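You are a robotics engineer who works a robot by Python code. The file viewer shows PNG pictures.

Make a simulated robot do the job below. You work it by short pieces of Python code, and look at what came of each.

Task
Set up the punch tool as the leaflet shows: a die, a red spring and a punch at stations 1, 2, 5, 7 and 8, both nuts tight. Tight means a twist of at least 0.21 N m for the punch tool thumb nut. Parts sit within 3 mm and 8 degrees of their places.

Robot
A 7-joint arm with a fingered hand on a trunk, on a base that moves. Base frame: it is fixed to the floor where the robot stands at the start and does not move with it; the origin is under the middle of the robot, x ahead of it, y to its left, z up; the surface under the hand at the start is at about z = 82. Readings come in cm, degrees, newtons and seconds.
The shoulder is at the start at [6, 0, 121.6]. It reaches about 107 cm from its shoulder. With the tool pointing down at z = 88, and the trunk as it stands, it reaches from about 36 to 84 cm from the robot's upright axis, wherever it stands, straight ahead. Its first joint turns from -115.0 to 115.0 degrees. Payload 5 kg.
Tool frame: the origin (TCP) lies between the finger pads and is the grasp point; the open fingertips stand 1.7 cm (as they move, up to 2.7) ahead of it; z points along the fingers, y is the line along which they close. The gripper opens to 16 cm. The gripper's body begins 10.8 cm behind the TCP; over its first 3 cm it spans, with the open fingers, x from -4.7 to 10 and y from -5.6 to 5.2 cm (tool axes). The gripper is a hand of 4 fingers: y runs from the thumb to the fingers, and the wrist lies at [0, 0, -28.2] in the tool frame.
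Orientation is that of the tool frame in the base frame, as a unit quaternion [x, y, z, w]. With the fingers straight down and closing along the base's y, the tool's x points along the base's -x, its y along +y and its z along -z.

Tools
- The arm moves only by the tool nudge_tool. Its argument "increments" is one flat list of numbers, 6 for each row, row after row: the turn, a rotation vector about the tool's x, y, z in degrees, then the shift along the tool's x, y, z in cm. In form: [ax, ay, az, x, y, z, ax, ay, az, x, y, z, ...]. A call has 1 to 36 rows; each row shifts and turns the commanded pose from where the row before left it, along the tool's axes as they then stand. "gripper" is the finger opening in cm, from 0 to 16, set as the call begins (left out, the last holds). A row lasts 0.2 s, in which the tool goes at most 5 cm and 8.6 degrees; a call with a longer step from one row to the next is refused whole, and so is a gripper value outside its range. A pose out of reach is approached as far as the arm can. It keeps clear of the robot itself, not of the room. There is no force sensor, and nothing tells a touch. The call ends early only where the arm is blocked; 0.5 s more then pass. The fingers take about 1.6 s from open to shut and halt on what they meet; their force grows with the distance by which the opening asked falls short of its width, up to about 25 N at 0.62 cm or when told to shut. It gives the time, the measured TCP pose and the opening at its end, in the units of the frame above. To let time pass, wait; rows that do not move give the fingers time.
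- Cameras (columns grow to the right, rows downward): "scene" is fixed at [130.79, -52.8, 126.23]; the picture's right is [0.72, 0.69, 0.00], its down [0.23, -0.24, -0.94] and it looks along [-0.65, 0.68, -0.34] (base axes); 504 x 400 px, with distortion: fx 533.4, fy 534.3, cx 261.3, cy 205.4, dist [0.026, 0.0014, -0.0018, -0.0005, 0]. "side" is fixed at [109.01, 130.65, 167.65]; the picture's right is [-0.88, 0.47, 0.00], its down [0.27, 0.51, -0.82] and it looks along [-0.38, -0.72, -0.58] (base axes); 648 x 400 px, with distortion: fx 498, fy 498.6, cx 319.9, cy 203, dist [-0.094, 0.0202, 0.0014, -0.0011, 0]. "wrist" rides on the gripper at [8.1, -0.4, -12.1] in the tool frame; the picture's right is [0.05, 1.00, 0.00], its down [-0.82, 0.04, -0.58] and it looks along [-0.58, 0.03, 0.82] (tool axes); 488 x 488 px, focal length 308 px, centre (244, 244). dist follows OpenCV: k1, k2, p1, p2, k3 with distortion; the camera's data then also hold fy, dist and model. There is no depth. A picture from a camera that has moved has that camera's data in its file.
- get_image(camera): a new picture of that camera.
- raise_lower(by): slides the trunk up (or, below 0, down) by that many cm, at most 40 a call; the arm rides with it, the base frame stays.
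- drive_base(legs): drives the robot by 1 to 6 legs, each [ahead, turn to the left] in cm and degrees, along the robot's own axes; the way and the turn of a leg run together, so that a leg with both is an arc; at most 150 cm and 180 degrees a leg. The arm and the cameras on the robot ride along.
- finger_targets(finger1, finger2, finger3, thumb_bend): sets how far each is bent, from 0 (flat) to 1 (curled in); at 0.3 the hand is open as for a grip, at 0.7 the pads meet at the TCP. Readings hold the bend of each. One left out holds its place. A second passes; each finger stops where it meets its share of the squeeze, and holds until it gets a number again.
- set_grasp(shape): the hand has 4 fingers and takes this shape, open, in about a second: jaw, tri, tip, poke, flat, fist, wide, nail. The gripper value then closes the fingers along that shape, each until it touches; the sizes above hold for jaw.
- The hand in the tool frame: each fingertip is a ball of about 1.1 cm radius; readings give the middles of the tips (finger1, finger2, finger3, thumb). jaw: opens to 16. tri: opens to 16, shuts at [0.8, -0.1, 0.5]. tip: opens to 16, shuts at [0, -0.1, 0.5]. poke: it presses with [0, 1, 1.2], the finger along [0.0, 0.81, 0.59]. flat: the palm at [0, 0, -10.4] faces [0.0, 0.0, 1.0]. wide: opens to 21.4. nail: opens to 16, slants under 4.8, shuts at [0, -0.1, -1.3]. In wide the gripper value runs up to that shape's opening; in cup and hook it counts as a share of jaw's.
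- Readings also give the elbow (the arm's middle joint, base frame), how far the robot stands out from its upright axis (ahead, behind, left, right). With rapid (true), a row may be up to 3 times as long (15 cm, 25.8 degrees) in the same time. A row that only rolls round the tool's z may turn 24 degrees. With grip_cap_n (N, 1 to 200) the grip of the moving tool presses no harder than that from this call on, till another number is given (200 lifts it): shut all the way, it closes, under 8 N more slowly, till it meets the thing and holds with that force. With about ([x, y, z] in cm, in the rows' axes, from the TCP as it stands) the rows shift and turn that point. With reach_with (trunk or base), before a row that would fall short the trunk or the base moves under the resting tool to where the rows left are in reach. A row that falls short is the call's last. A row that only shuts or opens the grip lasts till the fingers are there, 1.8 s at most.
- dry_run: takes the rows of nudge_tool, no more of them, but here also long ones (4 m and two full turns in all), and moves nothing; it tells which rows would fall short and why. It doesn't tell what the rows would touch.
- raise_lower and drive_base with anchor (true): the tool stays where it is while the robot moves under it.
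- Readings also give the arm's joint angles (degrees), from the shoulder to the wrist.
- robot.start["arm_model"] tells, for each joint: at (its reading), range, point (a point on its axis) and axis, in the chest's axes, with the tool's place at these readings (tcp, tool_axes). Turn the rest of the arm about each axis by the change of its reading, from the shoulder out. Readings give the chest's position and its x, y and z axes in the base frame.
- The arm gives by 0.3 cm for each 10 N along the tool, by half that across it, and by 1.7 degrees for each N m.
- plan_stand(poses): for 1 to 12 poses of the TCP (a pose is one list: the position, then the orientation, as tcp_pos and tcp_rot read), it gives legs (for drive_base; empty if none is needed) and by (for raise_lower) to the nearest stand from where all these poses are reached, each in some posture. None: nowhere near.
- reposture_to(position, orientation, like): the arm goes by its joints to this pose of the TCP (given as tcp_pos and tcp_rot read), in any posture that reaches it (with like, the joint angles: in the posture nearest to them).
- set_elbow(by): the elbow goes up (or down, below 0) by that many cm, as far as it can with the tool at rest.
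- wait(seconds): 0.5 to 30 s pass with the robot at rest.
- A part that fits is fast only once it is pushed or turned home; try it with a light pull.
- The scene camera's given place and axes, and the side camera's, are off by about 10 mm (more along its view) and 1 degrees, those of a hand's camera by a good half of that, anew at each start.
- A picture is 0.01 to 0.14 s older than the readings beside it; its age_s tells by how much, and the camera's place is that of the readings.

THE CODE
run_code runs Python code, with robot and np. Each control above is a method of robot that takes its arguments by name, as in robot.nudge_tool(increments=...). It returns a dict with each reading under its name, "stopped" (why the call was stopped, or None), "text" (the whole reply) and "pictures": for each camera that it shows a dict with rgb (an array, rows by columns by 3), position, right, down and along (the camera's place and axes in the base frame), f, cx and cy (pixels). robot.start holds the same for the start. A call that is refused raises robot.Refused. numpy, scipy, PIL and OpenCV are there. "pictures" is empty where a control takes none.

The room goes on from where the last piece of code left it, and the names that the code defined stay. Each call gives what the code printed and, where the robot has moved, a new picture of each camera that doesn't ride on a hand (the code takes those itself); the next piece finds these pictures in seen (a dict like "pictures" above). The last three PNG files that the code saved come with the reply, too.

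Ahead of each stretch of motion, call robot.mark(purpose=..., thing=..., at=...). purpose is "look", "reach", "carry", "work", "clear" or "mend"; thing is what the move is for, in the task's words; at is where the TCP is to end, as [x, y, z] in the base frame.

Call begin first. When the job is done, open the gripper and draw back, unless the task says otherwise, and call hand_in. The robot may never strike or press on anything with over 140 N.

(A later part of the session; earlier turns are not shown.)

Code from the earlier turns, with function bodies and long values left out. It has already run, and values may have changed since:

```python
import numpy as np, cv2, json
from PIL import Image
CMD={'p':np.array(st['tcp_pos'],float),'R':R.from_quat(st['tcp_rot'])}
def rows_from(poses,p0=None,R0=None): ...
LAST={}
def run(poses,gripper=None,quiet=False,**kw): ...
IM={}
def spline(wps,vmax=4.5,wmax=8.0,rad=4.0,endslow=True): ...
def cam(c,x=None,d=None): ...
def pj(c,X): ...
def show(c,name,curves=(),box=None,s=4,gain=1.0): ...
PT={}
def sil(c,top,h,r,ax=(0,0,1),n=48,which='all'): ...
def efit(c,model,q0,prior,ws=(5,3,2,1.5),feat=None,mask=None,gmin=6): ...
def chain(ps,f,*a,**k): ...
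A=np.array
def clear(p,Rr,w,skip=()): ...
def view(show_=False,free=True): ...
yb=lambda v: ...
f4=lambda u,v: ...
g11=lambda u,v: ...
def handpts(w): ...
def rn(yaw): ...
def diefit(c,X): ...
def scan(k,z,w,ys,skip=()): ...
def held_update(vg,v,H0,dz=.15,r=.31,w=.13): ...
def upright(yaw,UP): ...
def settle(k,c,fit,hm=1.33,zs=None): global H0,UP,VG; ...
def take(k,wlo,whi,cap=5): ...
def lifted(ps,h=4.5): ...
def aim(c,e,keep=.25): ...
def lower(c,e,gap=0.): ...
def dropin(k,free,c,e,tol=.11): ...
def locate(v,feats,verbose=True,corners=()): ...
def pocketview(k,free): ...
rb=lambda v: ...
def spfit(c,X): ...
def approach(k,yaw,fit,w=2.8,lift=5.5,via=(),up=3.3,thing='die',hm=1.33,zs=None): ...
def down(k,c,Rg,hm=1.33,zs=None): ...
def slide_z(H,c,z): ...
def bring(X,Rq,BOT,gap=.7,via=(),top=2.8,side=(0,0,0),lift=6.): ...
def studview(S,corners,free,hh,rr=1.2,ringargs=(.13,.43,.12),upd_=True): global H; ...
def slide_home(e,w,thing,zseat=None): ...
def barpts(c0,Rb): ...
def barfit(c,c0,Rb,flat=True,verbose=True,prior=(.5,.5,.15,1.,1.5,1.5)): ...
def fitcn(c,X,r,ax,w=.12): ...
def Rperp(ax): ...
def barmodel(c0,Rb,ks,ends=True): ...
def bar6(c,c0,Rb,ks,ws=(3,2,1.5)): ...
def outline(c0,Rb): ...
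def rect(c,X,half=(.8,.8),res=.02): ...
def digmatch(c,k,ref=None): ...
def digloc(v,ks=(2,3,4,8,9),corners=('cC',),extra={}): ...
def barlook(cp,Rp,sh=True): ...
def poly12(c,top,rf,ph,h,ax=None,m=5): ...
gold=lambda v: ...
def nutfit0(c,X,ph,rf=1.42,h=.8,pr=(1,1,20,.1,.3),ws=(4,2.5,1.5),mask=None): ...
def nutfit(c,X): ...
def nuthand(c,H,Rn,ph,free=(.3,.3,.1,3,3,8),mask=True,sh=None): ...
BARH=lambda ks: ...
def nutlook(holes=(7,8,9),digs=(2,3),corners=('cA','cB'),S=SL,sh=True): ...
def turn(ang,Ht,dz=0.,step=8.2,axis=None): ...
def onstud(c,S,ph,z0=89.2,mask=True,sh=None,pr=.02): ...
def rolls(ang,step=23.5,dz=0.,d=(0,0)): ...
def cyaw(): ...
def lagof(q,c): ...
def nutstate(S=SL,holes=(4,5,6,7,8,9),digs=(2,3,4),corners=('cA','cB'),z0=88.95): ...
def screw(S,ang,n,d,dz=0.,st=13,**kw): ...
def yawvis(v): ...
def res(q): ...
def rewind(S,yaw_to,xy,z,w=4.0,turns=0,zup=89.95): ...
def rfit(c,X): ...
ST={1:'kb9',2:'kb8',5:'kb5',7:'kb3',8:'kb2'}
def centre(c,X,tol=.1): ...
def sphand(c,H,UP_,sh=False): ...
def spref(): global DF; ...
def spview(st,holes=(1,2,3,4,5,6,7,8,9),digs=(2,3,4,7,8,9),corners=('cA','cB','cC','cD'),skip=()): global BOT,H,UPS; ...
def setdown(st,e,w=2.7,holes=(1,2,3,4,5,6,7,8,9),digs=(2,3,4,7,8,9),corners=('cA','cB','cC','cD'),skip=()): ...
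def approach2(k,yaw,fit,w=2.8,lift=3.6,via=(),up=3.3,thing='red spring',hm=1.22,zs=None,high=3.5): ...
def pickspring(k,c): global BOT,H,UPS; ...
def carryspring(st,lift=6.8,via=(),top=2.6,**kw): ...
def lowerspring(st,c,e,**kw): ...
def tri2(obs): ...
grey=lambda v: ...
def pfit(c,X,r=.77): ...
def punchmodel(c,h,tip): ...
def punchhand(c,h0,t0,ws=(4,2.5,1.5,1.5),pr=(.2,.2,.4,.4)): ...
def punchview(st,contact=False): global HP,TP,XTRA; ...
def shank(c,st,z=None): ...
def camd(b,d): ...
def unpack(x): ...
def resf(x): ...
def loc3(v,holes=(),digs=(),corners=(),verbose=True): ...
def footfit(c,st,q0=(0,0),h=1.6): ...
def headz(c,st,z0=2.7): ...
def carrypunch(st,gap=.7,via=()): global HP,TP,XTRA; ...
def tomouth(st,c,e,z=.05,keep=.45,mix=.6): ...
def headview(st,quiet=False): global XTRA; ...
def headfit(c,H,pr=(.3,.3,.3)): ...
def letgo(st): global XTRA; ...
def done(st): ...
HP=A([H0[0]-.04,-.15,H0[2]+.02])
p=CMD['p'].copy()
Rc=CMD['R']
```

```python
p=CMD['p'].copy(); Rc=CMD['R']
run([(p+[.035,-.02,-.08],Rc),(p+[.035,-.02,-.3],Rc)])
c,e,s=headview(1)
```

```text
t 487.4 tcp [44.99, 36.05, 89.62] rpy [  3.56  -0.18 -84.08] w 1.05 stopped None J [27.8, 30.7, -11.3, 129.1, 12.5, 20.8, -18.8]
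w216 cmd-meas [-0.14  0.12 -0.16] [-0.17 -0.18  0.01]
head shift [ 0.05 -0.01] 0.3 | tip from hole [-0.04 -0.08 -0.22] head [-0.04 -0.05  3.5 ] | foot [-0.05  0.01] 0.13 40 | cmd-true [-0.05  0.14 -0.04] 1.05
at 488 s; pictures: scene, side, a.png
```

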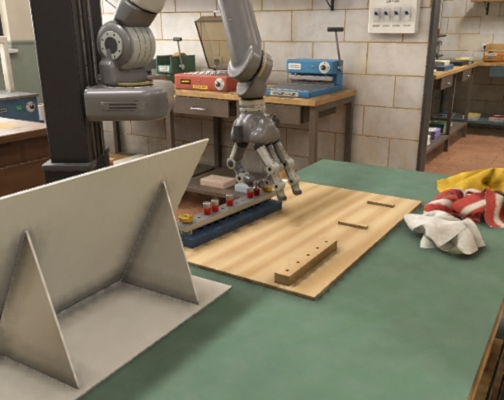

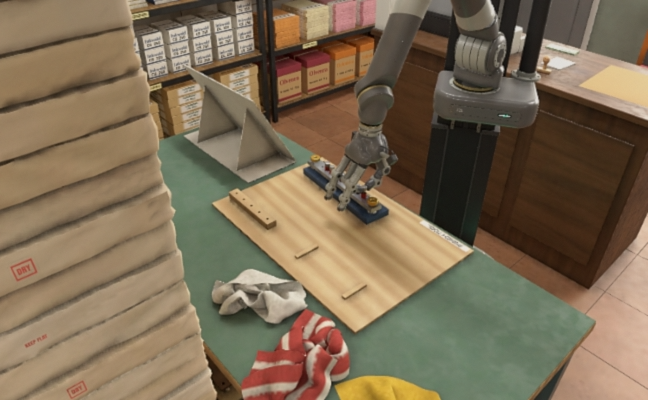

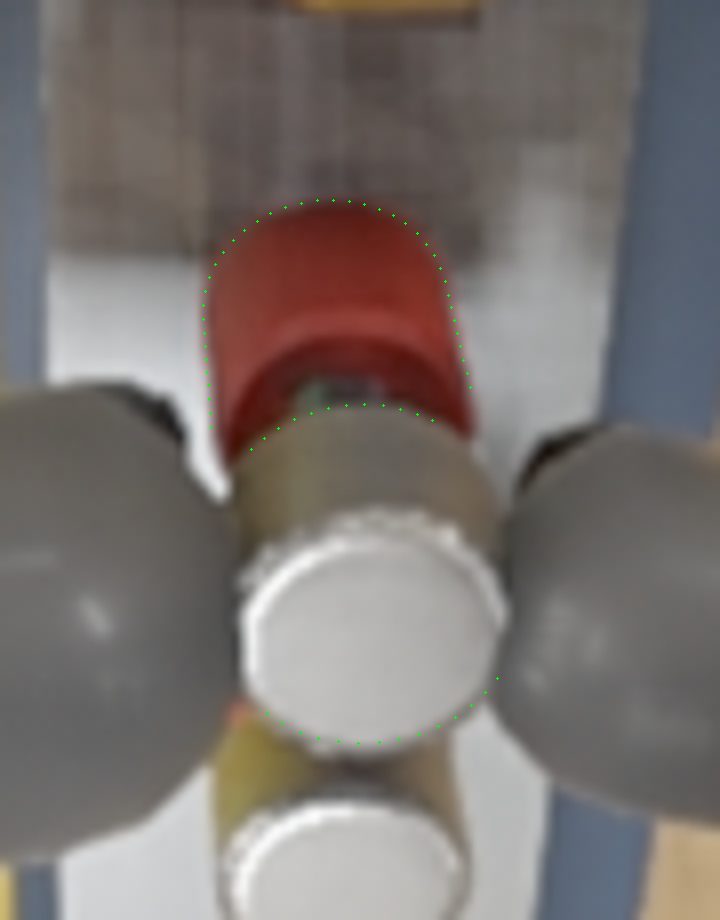

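```python
p=CMD['p'].copy(); Rc=CMD['R']
run([(p+[.01,.02,-.2],Rc),(p+[.02,.04,-.4],Rc)])
c,e,s=headview(1); show(c,'b.png',[],(205,170,295,285),6,1.4)
q,i=efit(c,lambda q:tuple(x[np.r_[np.arange(5,19),np.arange(30,42)]] for x in sil(c,c['tp']+c['tR'].apply(HP+[q[0],q[1],.1]),1.0,.775,A([0,0,1.]),n=48)),[0,0],[.3,.3],ws=(7,4,2),gmin=3); print(q,i)
if e[2]<-.45 and abs(LAST['gripper_width']-1.05)<.06 and abs(q[0])<.14 and i['med']<.8: c=letgo(1)
```

```text
t 488.2 tcp [45.0, 36.0, 89.15] rpy [  3.56  -0.18 -84.08] w 1.04 stopped None J [28.0, 31.3, -10.9, 129.0, 12.9, 20.1, -18.8]
w217 cmd-meas [ 0.07  0.12 -0.13] [-0.16 -0.13  0.2 ]
head shift [ 0.06 -0.02] 0.25 | tip from hole [-0.03 -0.04 -0.64] head [-0.04 -0.01  3.08] | foot [-0.04  0.01] 0.13 40 | cmd-true [-0.05  0.14 -0.03] 1.04
[ 0.06 -0.03] {'med': 0.38, 'n': 26, 'of': 26, 'sd': array([0.01, 0.01])}
t 490.1 tcp [44.99, 36.0, 89.17] rpy [  3.56  -0.18 -84.08] w 2.78 stopped None J [28.0, 31.2, -10.9, 129.0, 12.9, 20.1, -18.8]
w218 cmd-meas [ 0.08  0.13 -0.14] [-0.16 -0.14  0.2 ]
head x, top [-0.02  2.59] {'med': 0.21, 'n': 29, 'of': 34, 'sd': array([0.01, 0.01])} foot [-0.04 -0.02] 0.12
at 490 s; pictures: scene, side, b.png, a.png
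```

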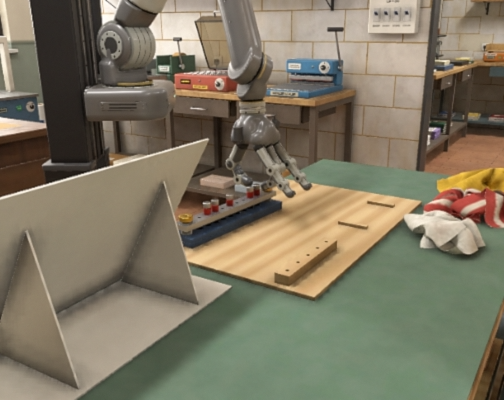

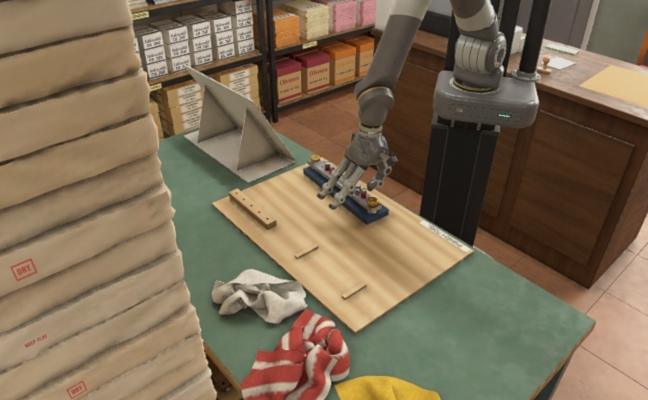

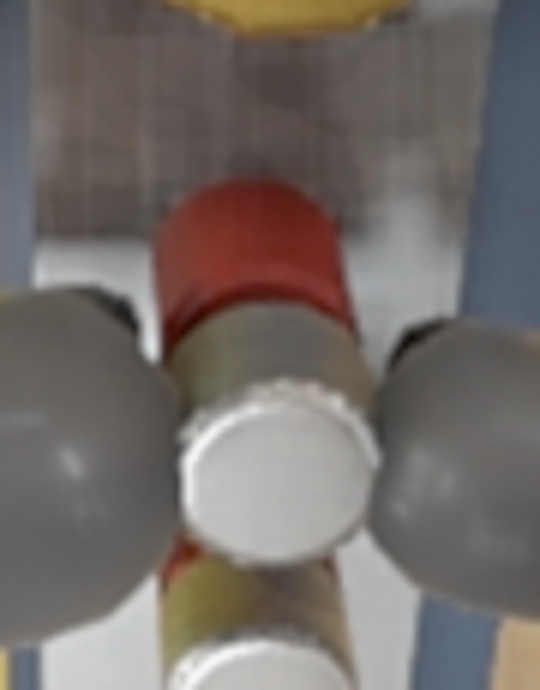

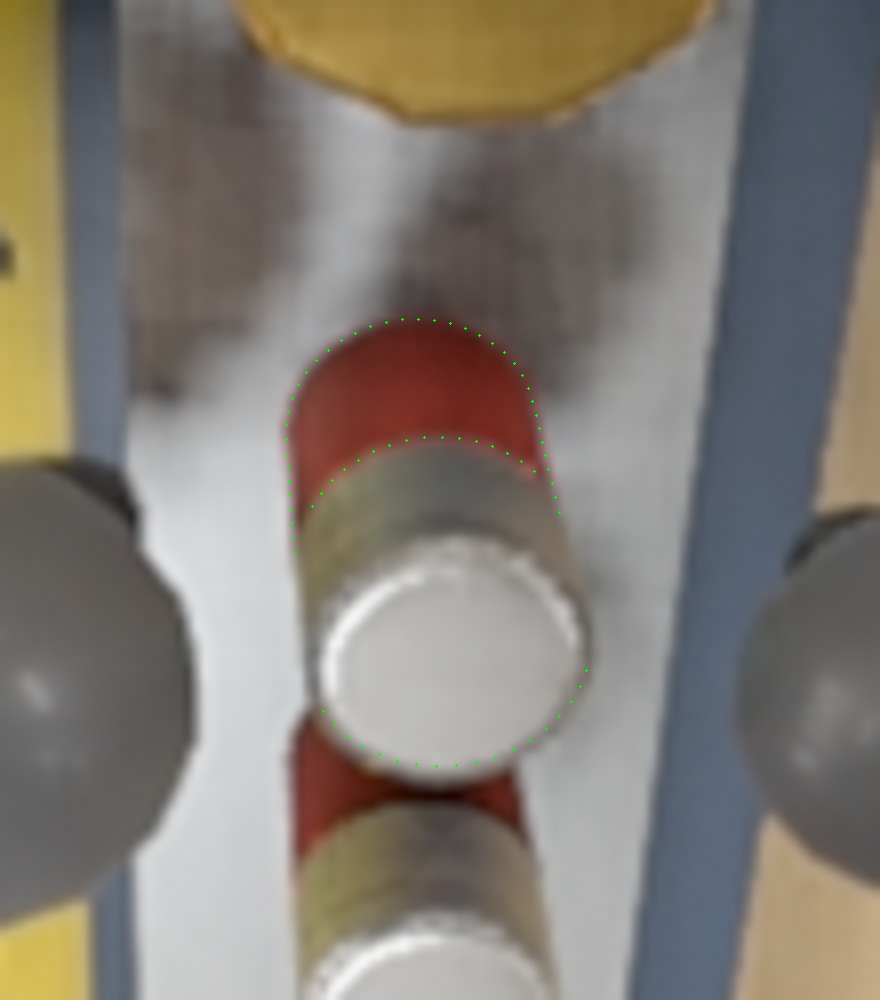

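```python
done(1)
p=CMD['p'].copy(); Rc=CMD['R']; tgt=A([41.,36.,104.])
ps=[(p+[0,0,z],Rc) for z in (.8,2.0)]
ps=chain(ps,spline,[(p+[0,0,6.5],Rc),(tgt,Rc)],rad=3)
print([clear(q,r_,4.5) for q,r_ in ps]); print(robot.dry_run(increments=rows_from(ps))['text'])
robot.mark(purpose='clear',thing='punch tool',at=[float(x) for x in tgt])
r=run(ps,gripper=4.5)
v=view(); c=cam(v); show(c,'a.png',[],None,2,1.3)
g=robot.get_image(camera='scene')['pictures']['scene']['rgb']; h=robot.get_image(camera='side')['pictures']['side']['rgb']
Image.fromarray(np.hstack([np.array(Image.fromarray(g).crop((165,165,295,255)).resize((1040,720),Image.BICUBIC)),np.array(Image.fromarray(h).crop((295,140,400,230)).resize((840,720),Image.BICUBIC))])).save('b.png')
```

```text
[(1.4, 'S1'), (2.1, 'S1'), (5.3, 'S1'), (8.6, 'S1'), (11.5, 'S1'), (12.8, 'S2'), (13.5, 'S2')]
every row is in reach
fingertips at the last pose, as now bent (base frame): [[52.7, 40.1, 106.0], [43.4, 36.1, 105.3], [53.1, 34.1, 105.9], [38.2, 35.6, 105.3]]
t 492.0 tcp [40.92, 35.9, 104.25] rpy [  3.8   -0.27 -84.17] w 4.21 stopped None J [16.4, 6.4, -21.5, 133.6, -7.9, 42.7, -10.5]
w219 cmd-meas [-0.09  0.19 -0.3 ] [-0.03  0.08  0.12]
at 492 s; pictures: scene, side, a.png, b.png
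```

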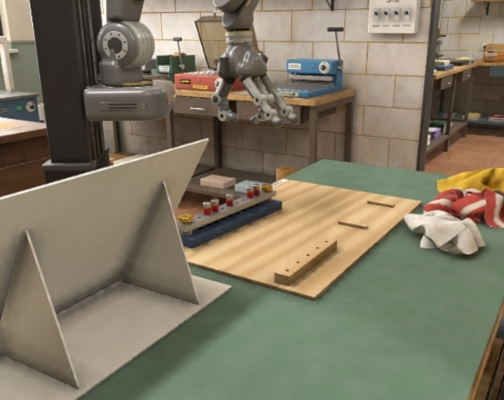

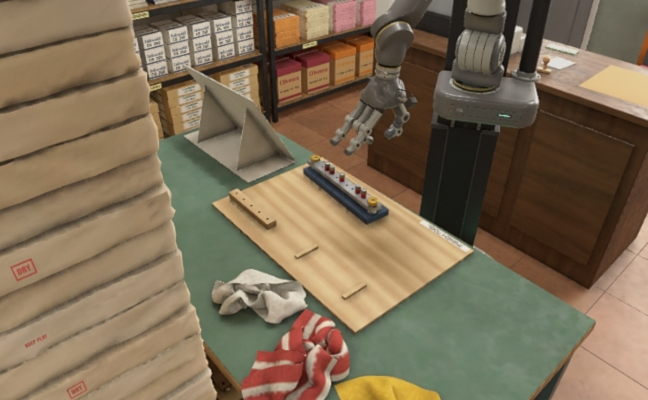

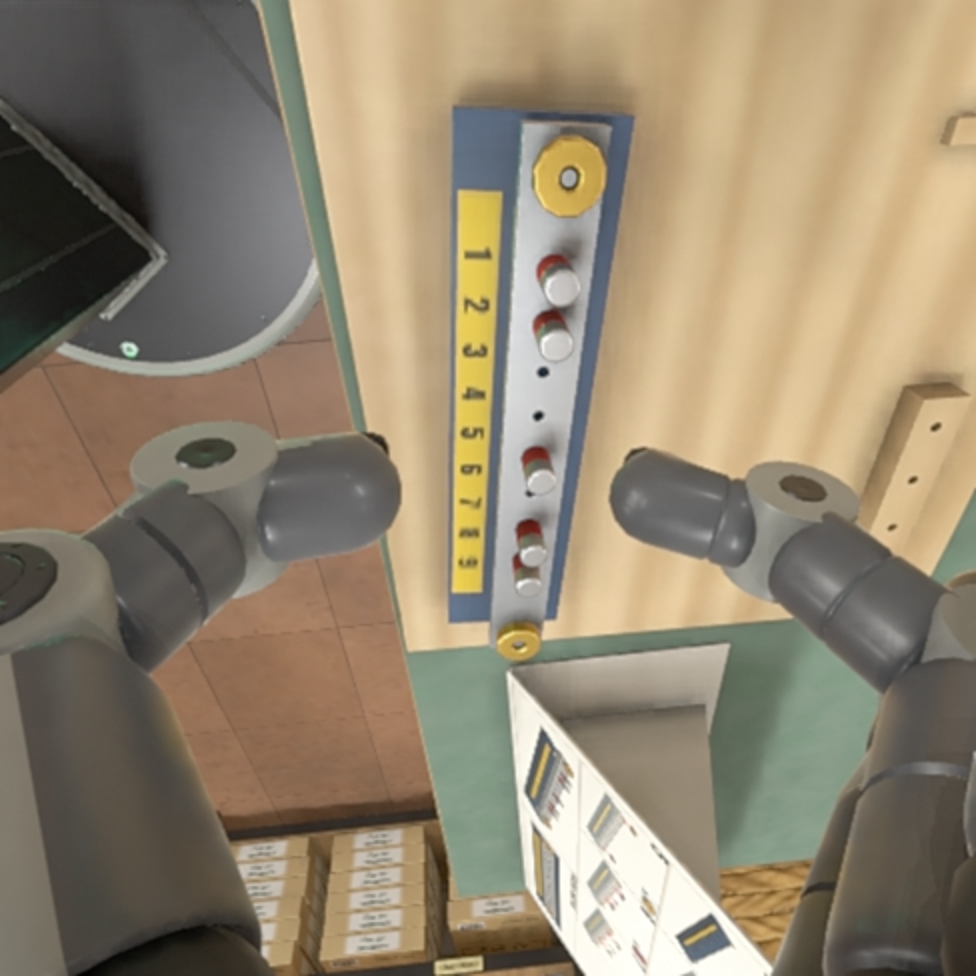

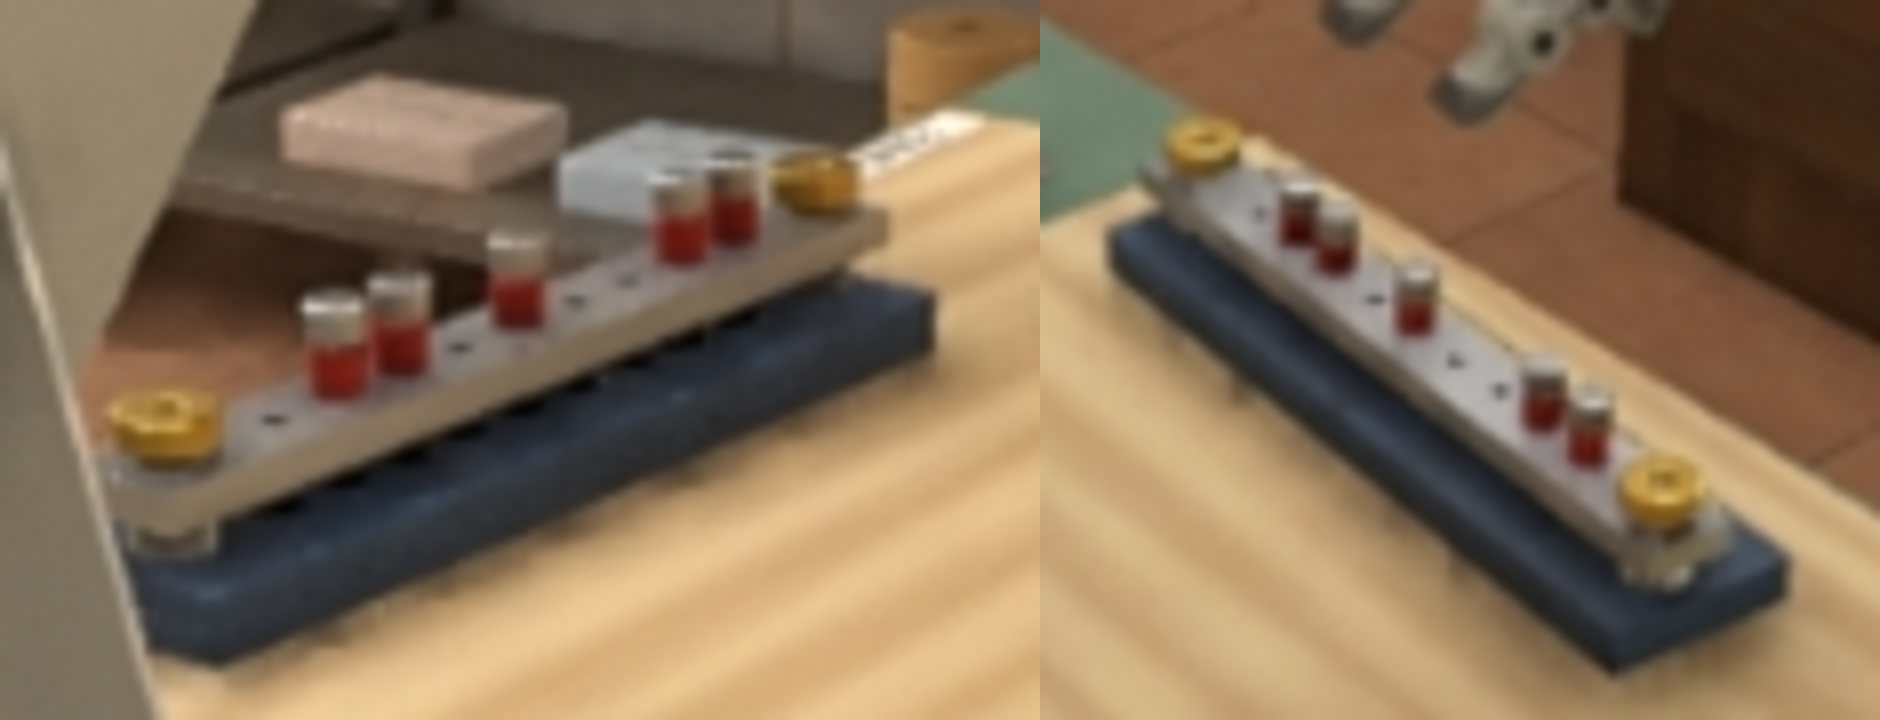

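```python
XTRA=['NL','NR']; c=loc3(v,(1,4,6,7),(2,3,4,7,8,9),('cA','cB','cC','cD'))
for k,a0 in (('NL',4.),('NR',1.3)):
    Xn=PT[k]; q,i=efit(c,lambda q:poly12(c,A([q[0],q[1],Xn[2]]),1.45,q[2],.81),[Xn[0],Xn[1],a0],[.5,.5,10],ws=(3,2,1.5),gmin=5); print(k,q-[Xn[0],Xn[1],a0],i['med'],i['n'])
cvs=[]
for st in (1,2,5,7,8):
    Xs=PT[ST[st]]; q,i=efit(c,lambda q:sil(c,Xs+[q[0],0,q[1]-.1],2.6,.775,n=48),[0,2.7],[.2,.4],ws=(3,2,1.5),gmin=3); print(st,q,i['med'])
s0=robot.start['pictures']
Image.fromarray(np.vstack([np.hstack([s0['scene']['rgb'],s0['side']['rgb']]),np.hstack([g,h])])).save('a.png')
```

```text
loc {'NR': [-0.8, -4.2], 'g2': [-0.1, -0.0], 'g3': [0.3, -0.0], 'g7': [-0.1, -0.0], 'g8': [-0.1, 0.3], 'cA': [0.4, 0.3], 'cB': [0.4, -0.2], 'cC': [-0.2, 0.1], 'cD': [0.9, 0.4]} [-0.01  0.07 -0.13]
NL [ 0.05 -0.03 12.22] 0.52 56
NR [-0.01  0.03  1.23] 0.25 57
1 [-0.03  2.62] 0.46
2 [-0.01  2.67] 0.55
5 [0.   2.87] 0.23
7 [0.04 2.83] 0.36
8 [0.06 2.68] 0.5
at 492 s; pictures: a.png
```

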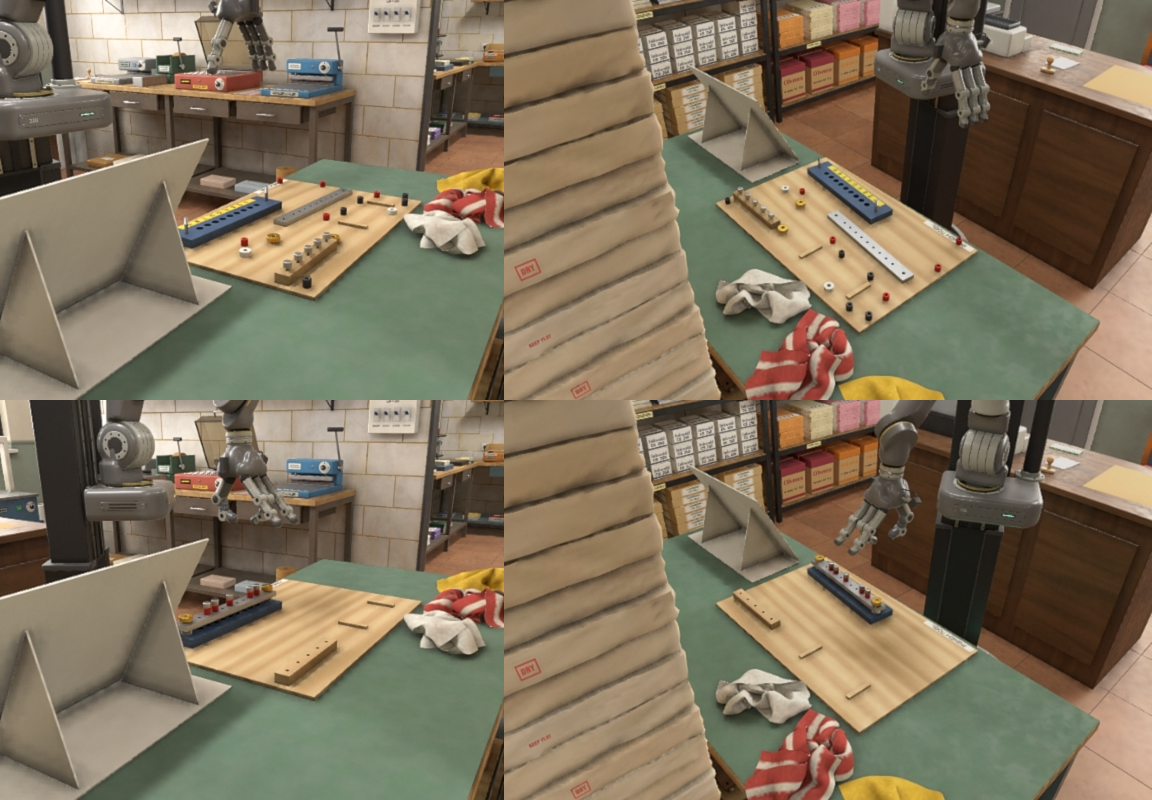

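```python
def nutang(c,k):
    Xn=PT[k]; out=[]
    for a0 in (0,7.5,15,22.5):
        q,i=efit(c,lambda q:poly12(c,A([q[0],q[1],Xn[2]]),q[3],q[2],.81),[Xn[0],Xn[1],a0,1.45],[.5,.5,20,.05],ws=(3,2,1.5,1.5),gmin=5)
        out.append((i['med'],round(float(q[2]%30),1),round(float(q[3]),3),i['n'],q))
    out.sort(key=lambda t:t[0]); return out
ims=[]
for n in range(140,220):
    k='w%d'%n
    if k not in IM: continue
    c=cam(k); uv=pj(c,PT['NL'])[0]
    if not(40<uv[0]<448 and 40<uv[1]<448) or (PT['NL']-c['position'])@c['along']<2 or np.linalg.norm(c['tp'][:2]-PT['NL'][:2])>14: continue
    try: o=nutang(c,'NL')
    except Exception as ex: continue
    print(k,np.round(c['tp'],1),np.round(uv),[t[:4] for t in o[:2]])
    if n in (203,208,212,218,219) or len(ims)==0:
        q=o[0][4]; im=show(c,None,[poly12(c,A([q[0],q[1],PT['NL'][2]]),q[3],q[2],.81)[0]],(uv[0]-50,uv[1]-50,uv[0]+50,uv[1]+50),5,1.2); ims.append(cv2.resize(im,(500,500)))
while len(ims)%3: ims.append(ims[0]*0)
Image.fromarray(np.vstack([np.hstack(ims[i:i+3]) for i in range(0,len(ims),3)])).save('a.png')
```

```text
w155 [45.6 33.6 88.2] [255.  73.] [(0.19, 4.6, 1.454, 58), (0.24, 5.0, 1.447, 60)]
w156 [45.3 33.4 87.8] [265.  71.] [(0.23, 4.1, 1.446, 57), (0.27, 4.2, 1.444, 59)]
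w157 [45.4 33.5 87.6] [263.  72.] [(0.13, 4.5, 1.449, 58), (0.13, 4.3, 1.453, 57)]
w160 [45.2 35.9 88.2] [255. 148.] [(0.25, 5.7, 1.444, 54), (0.27, 5.1, 1.445, 57)]
w161 [45.2 36.  87.7] [255. 154.] [(0.23, 5.4, 1.444, 59), (0.24, 5.4, 1.444, 59)]
w162 [45.1 36.1 87.6] [259. 160.] [(0.13, 5.2, 1.444, 56), (0.14, 5.2, 1.443, 57)]
w203 [45.2 33.7 92. ] [257.  67.] [(0.26, 7.0, 1.446, 54), (0.29, 6.6, 1.439, 55)]
w204 [45.3 33.7 91.6] [255.  67.] [(0.22, 7.7, 1.451, 56), (0.25, 8.1, 1.449, 56)]
w205 [45.5 33.6 90. ] [254.  69.] [(0.25, 7.6, 1.446, 56), (0.25, 7.6, 1.446, 56)]
w206 [45.5 33.5 89.7] [255.  65.] [(0.23, 8.2, 1.439, 56), (0.23, 8.3, 1.439, 56)]
w207 [45.4 33.5 89.3] [259.  67.] [(0.21, 8.0, 1.445, 55), (0.23, 7.8, 1.446, 55)]
w208 [45.4 33.5 89.3] [259.  68.] [(0.24, 8.1, 1.447, 54), (0.25, 8.1, 1.446, 54)]
w212 [44.9 35.9 91.7] [254. 123.] [(0.14, 8.7, 1.455, 48), (0.16, 8.7, 1.456, 49)]
w213 [45.1 36.1 91.5] [250. 128.] [(0.15, 9.0, 1.46, 49), (0.18, 9.7, 1.459, 49)]
w214 [45.2 36.  90.1] [250. 133.] [(0.21, 8.3, 1.459, 48), (0.49, 9.2, 1.417, 46)]
w215 [45.1 35.9 89.9] [254. 135.] [(0.31, 8.1, 1.414, 50), (0.36, 8.3, 1.412, 51)]
w216 [45.1 35.9 89.6] [254. 136.] [(0.43, 7.3, 1.417, 47), (0.43, 6.4, 1.407, 54)]
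w217 [45.1 35.9 89.2] [255. 140.] [(0.17, 8.8, 1.452, 51), (0.33, 8.6, 1.409, 54)]
w218 [45.1 35.9 89.2] [255. 140.] [(0.26, 9.5, 1.443, 49), (0.28, 8.2, 1.436, 50)]
w219 [ 41.1  35.9 104.2] [285.  89.] [(0.24, 11.6, 1.388, 55), (0.26, 11.8, 1.389, 55)]
at 492 s; pictures: a.png
```

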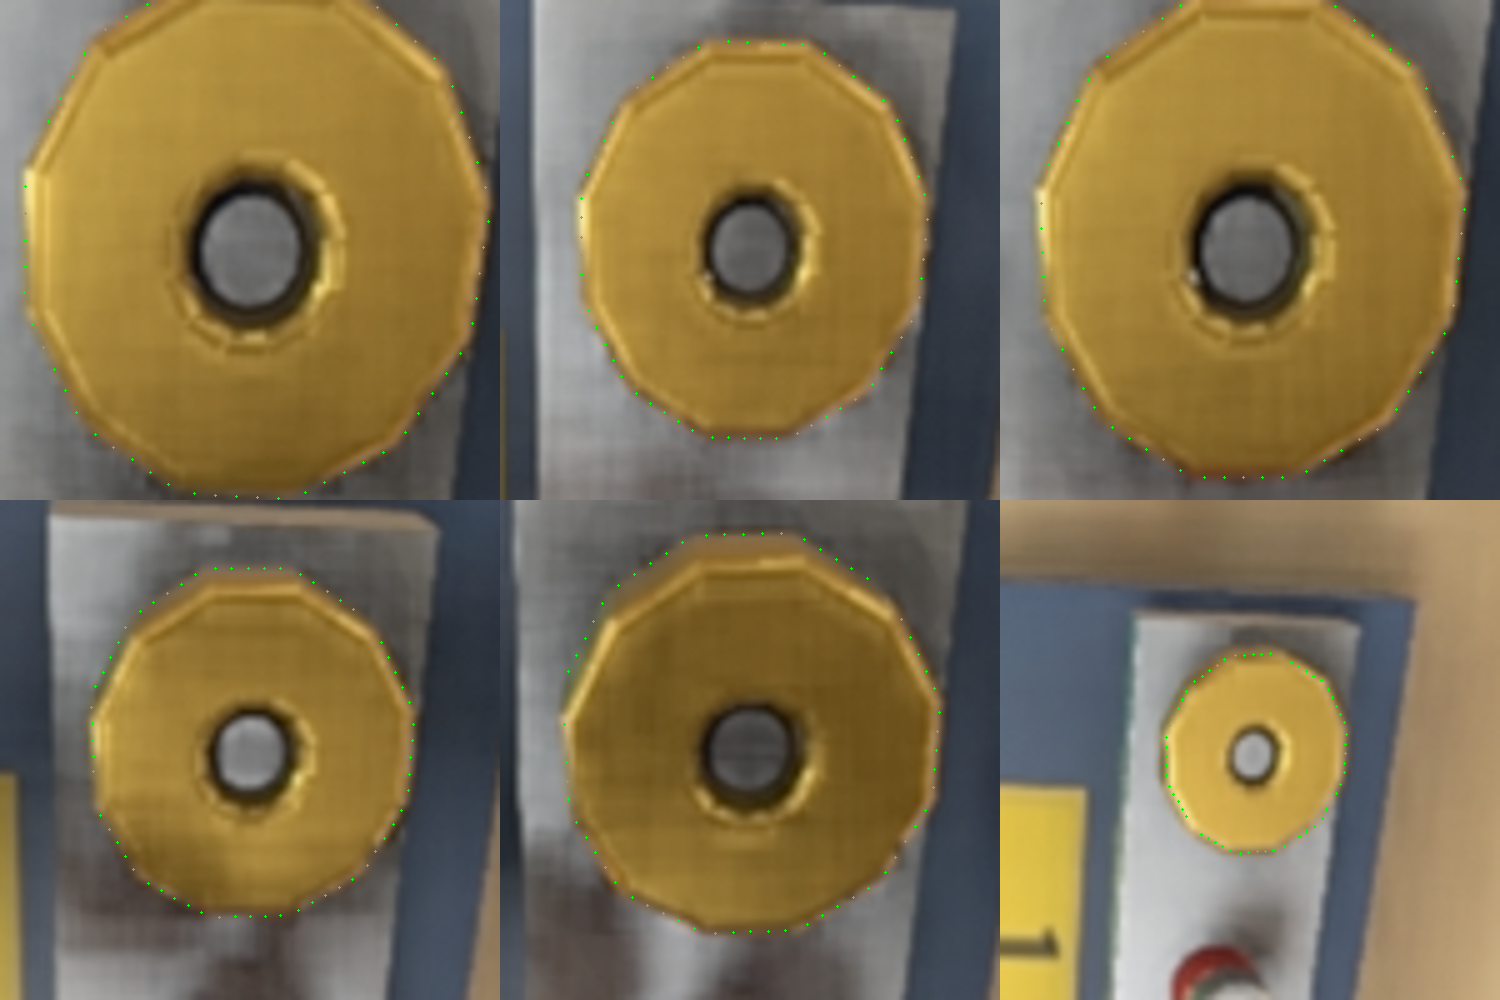

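```python
print([k for k in IM['w200'].keys()])
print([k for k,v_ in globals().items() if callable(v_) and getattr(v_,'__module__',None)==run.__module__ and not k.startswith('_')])
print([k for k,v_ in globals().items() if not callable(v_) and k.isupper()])
TS={}
for kk in ('NL','NR'):
    TS[kk]=[]
    for n in range(60,220):
        k='w%d'%n
        if k not in IM: continue
        c=cam(k); uv=pj(c,PT[kk])[0]
        if not(35<uv[0]<453 and 35<uv[1]<453) or (PT[kk]-c['position'])@c['along']<2 or np.linalg.norm(c['tp'][:2]-PT[kk][:2])>16: continue
        try: o=nutang(c,kk)
        except Exception as ex: continue
        if o[0][0]<.35 and o[0][3]>40 and abs(o[0][2]-1.45)<.03:
            t=IM[k].get('t',IM[k].get('time')); TS[kk].append((n,t,o[0][1])); print(kk,k,t,np.round(c['tp'],1),[t_[:4] for t_ in o[:2]])
```

```text
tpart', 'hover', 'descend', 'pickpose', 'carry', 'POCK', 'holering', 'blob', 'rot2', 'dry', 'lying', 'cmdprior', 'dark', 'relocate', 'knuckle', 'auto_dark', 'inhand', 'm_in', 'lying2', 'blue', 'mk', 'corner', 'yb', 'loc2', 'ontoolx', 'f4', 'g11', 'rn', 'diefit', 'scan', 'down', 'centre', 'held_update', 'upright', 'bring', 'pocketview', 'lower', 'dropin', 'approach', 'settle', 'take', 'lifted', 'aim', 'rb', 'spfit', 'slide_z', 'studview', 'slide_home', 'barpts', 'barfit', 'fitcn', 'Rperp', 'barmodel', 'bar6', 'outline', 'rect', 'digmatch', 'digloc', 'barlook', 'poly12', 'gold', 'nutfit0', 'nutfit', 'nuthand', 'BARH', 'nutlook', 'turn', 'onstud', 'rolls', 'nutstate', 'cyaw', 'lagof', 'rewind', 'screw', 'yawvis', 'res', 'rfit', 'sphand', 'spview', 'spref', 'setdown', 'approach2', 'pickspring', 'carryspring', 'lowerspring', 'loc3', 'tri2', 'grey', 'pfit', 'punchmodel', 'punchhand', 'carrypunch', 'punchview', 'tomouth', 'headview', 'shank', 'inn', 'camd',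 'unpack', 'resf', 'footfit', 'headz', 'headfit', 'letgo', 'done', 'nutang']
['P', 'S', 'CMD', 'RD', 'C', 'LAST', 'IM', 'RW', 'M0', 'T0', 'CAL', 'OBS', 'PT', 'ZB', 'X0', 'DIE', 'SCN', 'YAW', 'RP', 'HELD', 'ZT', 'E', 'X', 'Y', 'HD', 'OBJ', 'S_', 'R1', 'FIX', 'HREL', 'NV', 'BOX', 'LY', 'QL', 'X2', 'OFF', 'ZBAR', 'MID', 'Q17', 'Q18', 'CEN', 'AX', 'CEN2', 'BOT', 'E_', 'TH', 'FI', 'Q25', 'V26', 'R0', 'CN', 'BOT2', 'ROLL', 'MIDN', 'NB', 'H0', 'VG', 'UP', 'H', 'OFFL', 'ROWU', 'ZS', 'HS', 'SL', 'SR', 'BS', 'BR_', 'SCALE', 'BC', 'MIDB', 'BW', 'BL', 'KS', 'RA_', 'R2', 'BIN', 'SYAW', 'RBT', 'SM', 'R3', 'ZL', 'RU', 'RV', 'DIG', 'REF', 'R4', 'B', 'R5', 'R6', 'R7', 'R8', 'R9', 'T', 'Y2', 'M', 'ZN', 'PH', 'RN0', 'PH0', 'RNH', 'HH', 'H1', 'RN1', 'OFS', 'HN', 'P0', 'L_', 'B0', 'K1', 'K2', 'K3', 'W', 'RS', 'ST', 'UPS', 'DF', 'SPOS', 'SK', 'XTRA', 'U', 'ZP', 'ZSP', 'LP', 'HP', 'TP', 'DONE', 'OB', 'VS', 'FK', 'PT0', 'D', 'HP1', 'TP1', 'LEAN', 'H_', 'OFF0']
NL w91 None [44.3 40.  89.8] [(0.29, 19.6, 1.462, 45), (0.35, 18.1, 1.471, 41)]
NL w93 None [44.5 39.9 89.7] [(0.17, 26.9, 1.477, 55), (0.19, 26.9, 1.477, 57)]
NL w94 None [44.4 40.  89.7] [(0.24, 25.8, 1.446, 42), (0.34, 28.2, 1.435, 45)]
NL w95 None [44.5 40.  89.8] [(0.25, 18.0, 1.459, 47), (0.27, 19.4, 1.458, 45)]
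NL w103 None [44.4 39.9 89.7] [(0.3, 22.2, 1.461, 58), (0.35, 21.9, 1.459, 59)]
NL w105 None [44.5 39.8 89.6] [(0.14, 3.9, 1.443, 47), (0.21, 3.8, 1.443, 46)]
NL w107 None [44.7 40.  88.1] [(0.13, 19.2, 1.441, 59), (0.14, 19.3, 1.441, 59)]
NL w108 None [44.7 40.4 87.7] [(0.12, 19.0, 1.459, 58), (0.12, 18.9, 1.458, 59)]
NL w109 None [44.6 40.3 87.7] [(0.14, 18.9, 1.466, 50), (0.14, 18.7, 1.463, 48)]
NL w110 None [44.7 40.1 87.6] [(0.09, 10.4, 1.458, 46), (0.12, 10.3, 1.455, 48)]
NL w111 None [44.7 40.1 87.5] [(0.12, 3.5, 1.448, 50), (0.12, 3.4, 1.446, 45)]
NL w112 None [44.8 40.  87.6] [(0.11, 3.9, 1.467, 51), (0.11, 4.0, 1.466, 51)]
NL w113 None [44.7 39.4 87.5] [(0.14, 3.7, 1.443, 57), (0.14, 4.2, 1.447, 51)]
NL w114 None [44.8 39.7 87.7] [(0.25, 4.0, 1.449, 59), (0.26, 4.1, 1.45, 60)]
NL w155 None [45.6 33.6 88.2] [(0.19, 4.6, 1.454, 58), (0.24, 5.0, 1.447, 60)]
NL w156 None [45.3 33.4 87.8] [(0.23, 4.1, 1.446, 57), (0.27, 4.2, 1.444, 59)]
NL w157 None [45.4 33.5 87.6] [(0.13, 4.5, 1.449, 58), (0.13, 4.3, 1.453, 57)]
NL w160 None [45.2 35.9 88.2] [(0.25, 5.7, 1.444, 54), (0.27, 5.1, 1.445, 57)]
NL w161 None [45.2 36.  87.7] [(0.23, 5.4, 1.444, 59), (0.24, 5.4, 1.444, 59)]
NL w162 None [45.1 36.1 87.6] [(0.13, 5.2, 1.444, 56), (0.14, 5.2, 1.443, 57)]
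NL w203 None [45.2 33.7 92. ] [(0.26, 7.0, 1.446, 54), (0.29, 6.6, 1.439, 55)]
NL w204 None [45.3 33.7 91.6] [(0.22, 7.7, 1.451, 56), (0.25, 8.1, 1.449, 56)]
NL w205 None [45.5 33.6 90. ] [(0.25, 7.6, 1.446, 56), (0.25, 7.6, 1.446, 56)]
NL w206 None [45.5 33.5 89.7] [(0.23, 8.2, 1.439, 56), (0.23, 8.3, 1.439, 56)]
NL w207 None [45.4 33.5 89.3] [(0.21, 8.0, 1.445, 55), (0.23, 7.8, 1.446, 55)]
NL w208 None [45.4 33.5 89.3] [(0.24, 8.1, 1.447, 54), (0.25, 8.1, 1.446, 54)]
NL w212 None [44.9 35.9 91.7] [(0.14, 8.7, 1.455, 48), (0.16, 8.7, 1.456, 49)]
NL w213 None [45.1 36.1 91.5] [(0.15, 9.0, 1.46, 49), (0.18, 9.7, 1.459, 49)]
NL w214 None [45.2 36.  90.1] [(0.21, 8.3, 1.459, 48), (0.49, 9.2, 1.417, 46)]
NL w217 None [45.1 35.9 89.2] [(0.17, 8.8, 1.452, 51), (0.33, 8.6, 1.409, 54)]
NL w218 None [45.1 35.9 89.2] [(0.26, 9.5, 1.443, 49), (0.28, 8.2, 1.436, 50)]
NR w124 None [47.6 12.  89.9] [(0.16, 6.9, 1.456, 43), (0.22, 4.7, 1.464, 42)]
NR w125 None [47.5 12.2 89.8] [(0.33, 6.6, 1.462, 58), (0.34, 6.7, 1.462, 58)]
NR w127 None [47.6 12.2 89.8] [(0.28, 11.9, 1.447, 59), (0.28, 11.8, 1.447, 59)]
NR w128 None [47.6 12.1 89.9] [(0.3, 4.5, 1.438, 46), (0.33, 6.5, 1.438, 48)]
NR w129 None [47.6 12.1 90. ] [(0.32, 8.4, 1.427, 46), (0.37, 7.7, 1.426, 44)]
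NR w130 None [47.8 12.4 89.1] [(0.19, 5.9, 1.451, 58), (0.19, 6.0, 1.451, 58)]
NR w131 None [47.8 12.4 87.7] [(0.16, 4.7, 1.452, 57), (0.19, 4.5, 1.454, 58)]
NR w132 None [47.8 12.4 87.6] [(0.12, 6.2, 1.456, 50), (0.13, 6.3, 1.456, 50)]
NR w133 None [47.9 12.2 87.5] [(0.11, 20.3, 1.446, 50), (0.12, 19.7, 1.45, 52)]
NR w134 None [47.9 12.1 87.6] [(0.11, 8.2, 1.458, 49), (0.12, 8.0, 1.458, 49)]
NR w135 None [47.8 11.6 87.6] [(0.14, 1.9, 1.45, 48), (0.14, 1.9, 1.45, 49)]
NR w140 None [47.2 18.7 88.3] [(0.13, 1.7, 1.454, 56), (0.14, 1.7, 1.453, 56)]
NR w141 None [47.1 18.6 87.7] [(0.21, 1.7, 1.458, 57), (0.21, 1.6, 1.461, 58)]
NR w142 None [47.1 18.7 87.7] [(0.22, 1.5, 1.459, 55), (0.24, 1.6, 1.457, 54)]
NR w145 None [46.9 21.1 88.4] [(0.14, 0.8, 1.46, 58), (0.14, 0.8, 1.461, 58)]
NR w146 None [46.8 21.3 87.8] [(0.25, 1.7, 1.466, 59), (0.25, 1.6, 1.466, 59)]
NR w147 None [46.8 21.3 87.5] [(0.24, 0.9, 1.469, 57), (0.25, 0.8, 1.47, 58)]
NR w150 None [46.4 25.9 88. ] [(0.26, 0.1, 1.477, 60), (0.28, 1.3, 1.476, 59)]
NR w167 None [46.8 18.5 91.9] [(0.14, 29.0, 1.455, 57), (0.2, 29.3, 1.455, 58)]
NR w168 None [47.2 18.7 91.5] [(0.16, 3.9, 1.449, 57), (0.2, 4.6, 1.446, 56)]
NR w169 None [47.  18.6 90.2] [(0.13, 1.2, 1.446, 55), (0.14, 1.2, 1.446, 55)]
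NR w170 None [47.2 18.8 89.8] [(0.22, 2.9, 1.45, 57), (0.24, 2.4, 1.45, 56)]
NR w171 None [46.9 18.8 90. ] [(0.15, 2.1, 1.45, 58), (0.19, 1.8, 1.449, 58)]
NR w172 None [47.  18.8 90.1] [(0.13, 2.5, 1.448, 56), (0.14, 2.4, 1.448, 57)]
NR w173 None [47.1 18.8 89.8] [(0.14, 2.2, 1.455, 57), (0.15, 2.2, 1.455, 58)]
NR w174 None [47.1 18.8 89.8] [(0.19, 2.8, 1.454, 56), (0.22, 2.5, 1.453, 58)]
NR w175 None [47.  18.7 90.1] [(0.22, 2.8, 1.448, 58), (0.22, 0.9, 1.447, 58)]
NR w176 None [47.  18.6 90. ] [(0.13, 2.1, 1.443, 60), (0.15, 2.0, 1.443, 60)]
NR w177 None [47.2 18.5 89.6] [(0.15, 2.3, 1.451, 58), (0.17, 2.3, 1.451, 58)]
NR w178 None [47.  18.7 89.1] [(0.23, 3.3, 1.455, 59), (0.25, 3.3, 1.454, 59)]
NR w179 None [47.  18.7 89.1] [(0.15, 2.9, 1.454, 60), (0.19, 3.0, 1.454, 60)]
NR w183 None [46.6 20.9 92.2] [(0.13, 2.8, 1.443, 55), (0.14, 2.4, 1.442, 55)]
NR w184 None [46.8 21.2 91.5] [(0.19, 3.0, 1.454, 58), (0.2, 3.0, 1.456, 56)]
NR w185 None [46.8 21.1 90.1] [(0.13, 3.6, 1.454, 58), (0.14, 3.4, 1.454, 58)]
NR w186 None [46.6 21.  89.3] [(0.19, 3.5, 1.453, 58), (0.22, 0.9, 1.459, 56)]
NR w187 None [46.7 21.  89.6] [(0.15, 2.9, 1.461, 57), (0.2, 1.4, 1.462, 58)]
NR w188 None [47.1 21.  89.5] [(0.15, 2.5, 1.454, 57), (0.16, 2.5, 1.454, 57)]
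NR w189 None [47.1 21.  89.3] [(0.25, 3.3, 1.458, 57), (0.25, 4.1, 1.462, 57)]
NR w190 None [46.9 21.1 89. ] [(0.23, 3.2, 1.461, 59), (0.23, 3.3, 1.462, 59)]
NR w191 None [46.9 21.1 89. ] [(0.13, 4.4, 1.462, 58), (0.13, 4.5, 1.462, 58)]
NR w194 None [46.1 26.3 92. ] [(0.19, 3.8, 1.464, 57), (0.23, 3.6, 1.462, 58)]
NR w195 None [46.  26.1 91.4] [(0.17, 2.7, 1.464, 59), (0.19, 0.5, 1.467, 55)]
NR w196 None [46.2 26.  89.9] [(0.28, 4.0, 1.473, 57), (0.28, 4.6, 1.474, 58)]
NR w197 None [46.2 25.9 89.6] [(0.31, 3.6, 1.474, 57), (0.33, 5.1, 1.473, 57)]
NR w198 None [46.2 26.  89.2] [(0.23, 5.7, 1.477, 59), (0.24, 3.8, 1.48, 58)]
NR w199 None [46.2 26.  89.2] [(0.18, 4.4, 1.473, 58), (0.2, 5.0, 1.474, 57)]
at 492 s; pictures: none, as the robot has not moved
```

```python
def topview(c,X,half=2.2,n=440):
    s=np.linspace(-half,half,n); gx,gy=np.meshgrid(s,-s)
    P3=np.c_[X[0]+gx.ravel(),X[1]+gy.ravel(),np.full(n*n,X[2])]; uv=pj(c,P3).reshape(n,n,2).astype(np.float32)
    return cv2.remap(np.asarray(c['rgb']),uv[...,0],uv[...,1],cv2.INTER_CUBIC)
def lab(im,t,a0):
    im=im.copy(); n=im.shape[0]
    for k in range(12):
        a=np.radians(a0+15+30*k); p=lambda r:(int(round(n/2+r*100*np.cos(a))),int(round(n/2-r*100*np.sin(a))))
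        cv2.line(im,p(1.6),p(1.9),(0,255,0),1)
    cv2.putText(im,t,(5,22),0,.7,(255,255,255),2); return im
rows=[]
for kk,ns,a0 in (('NL',(113,114,157,162),4.),('NL',(205,208,213,218),4.),('NR',(135,141,179,191),1.7)):
    ims=[]
    for n in ns:
        c=cam('w%d'%n); q=nutang(c,kk)[0][4]; ims.append(lab(topview(c,A([q[0],q[1],PT[kk][2]])),'%s w%d'%(kk,n),a0))
    rows.append(np.hstack(ims))
Image.fromarray(np.vstack(rows)).save('a.png')
```

```text
Traceback (most recent call last):
  File "code232", line 17, in <module>
    Image.fromarray(np.vstack(rows)).save('a.png')
    ~~~~~~~~~~~~~~~^^^^^^^^^^^^^^^^^
TypeError: Cannot handle this data type: (1, 1, 3), <f4
at 492 s; pictures: none, as the robot has not moved
```

```python
Image.fromarray(np.clip(np.vstack(rows),0,255).astype(np.uint8)).save('a.png')
```

```text
at 492 s; pictures: a.png
```

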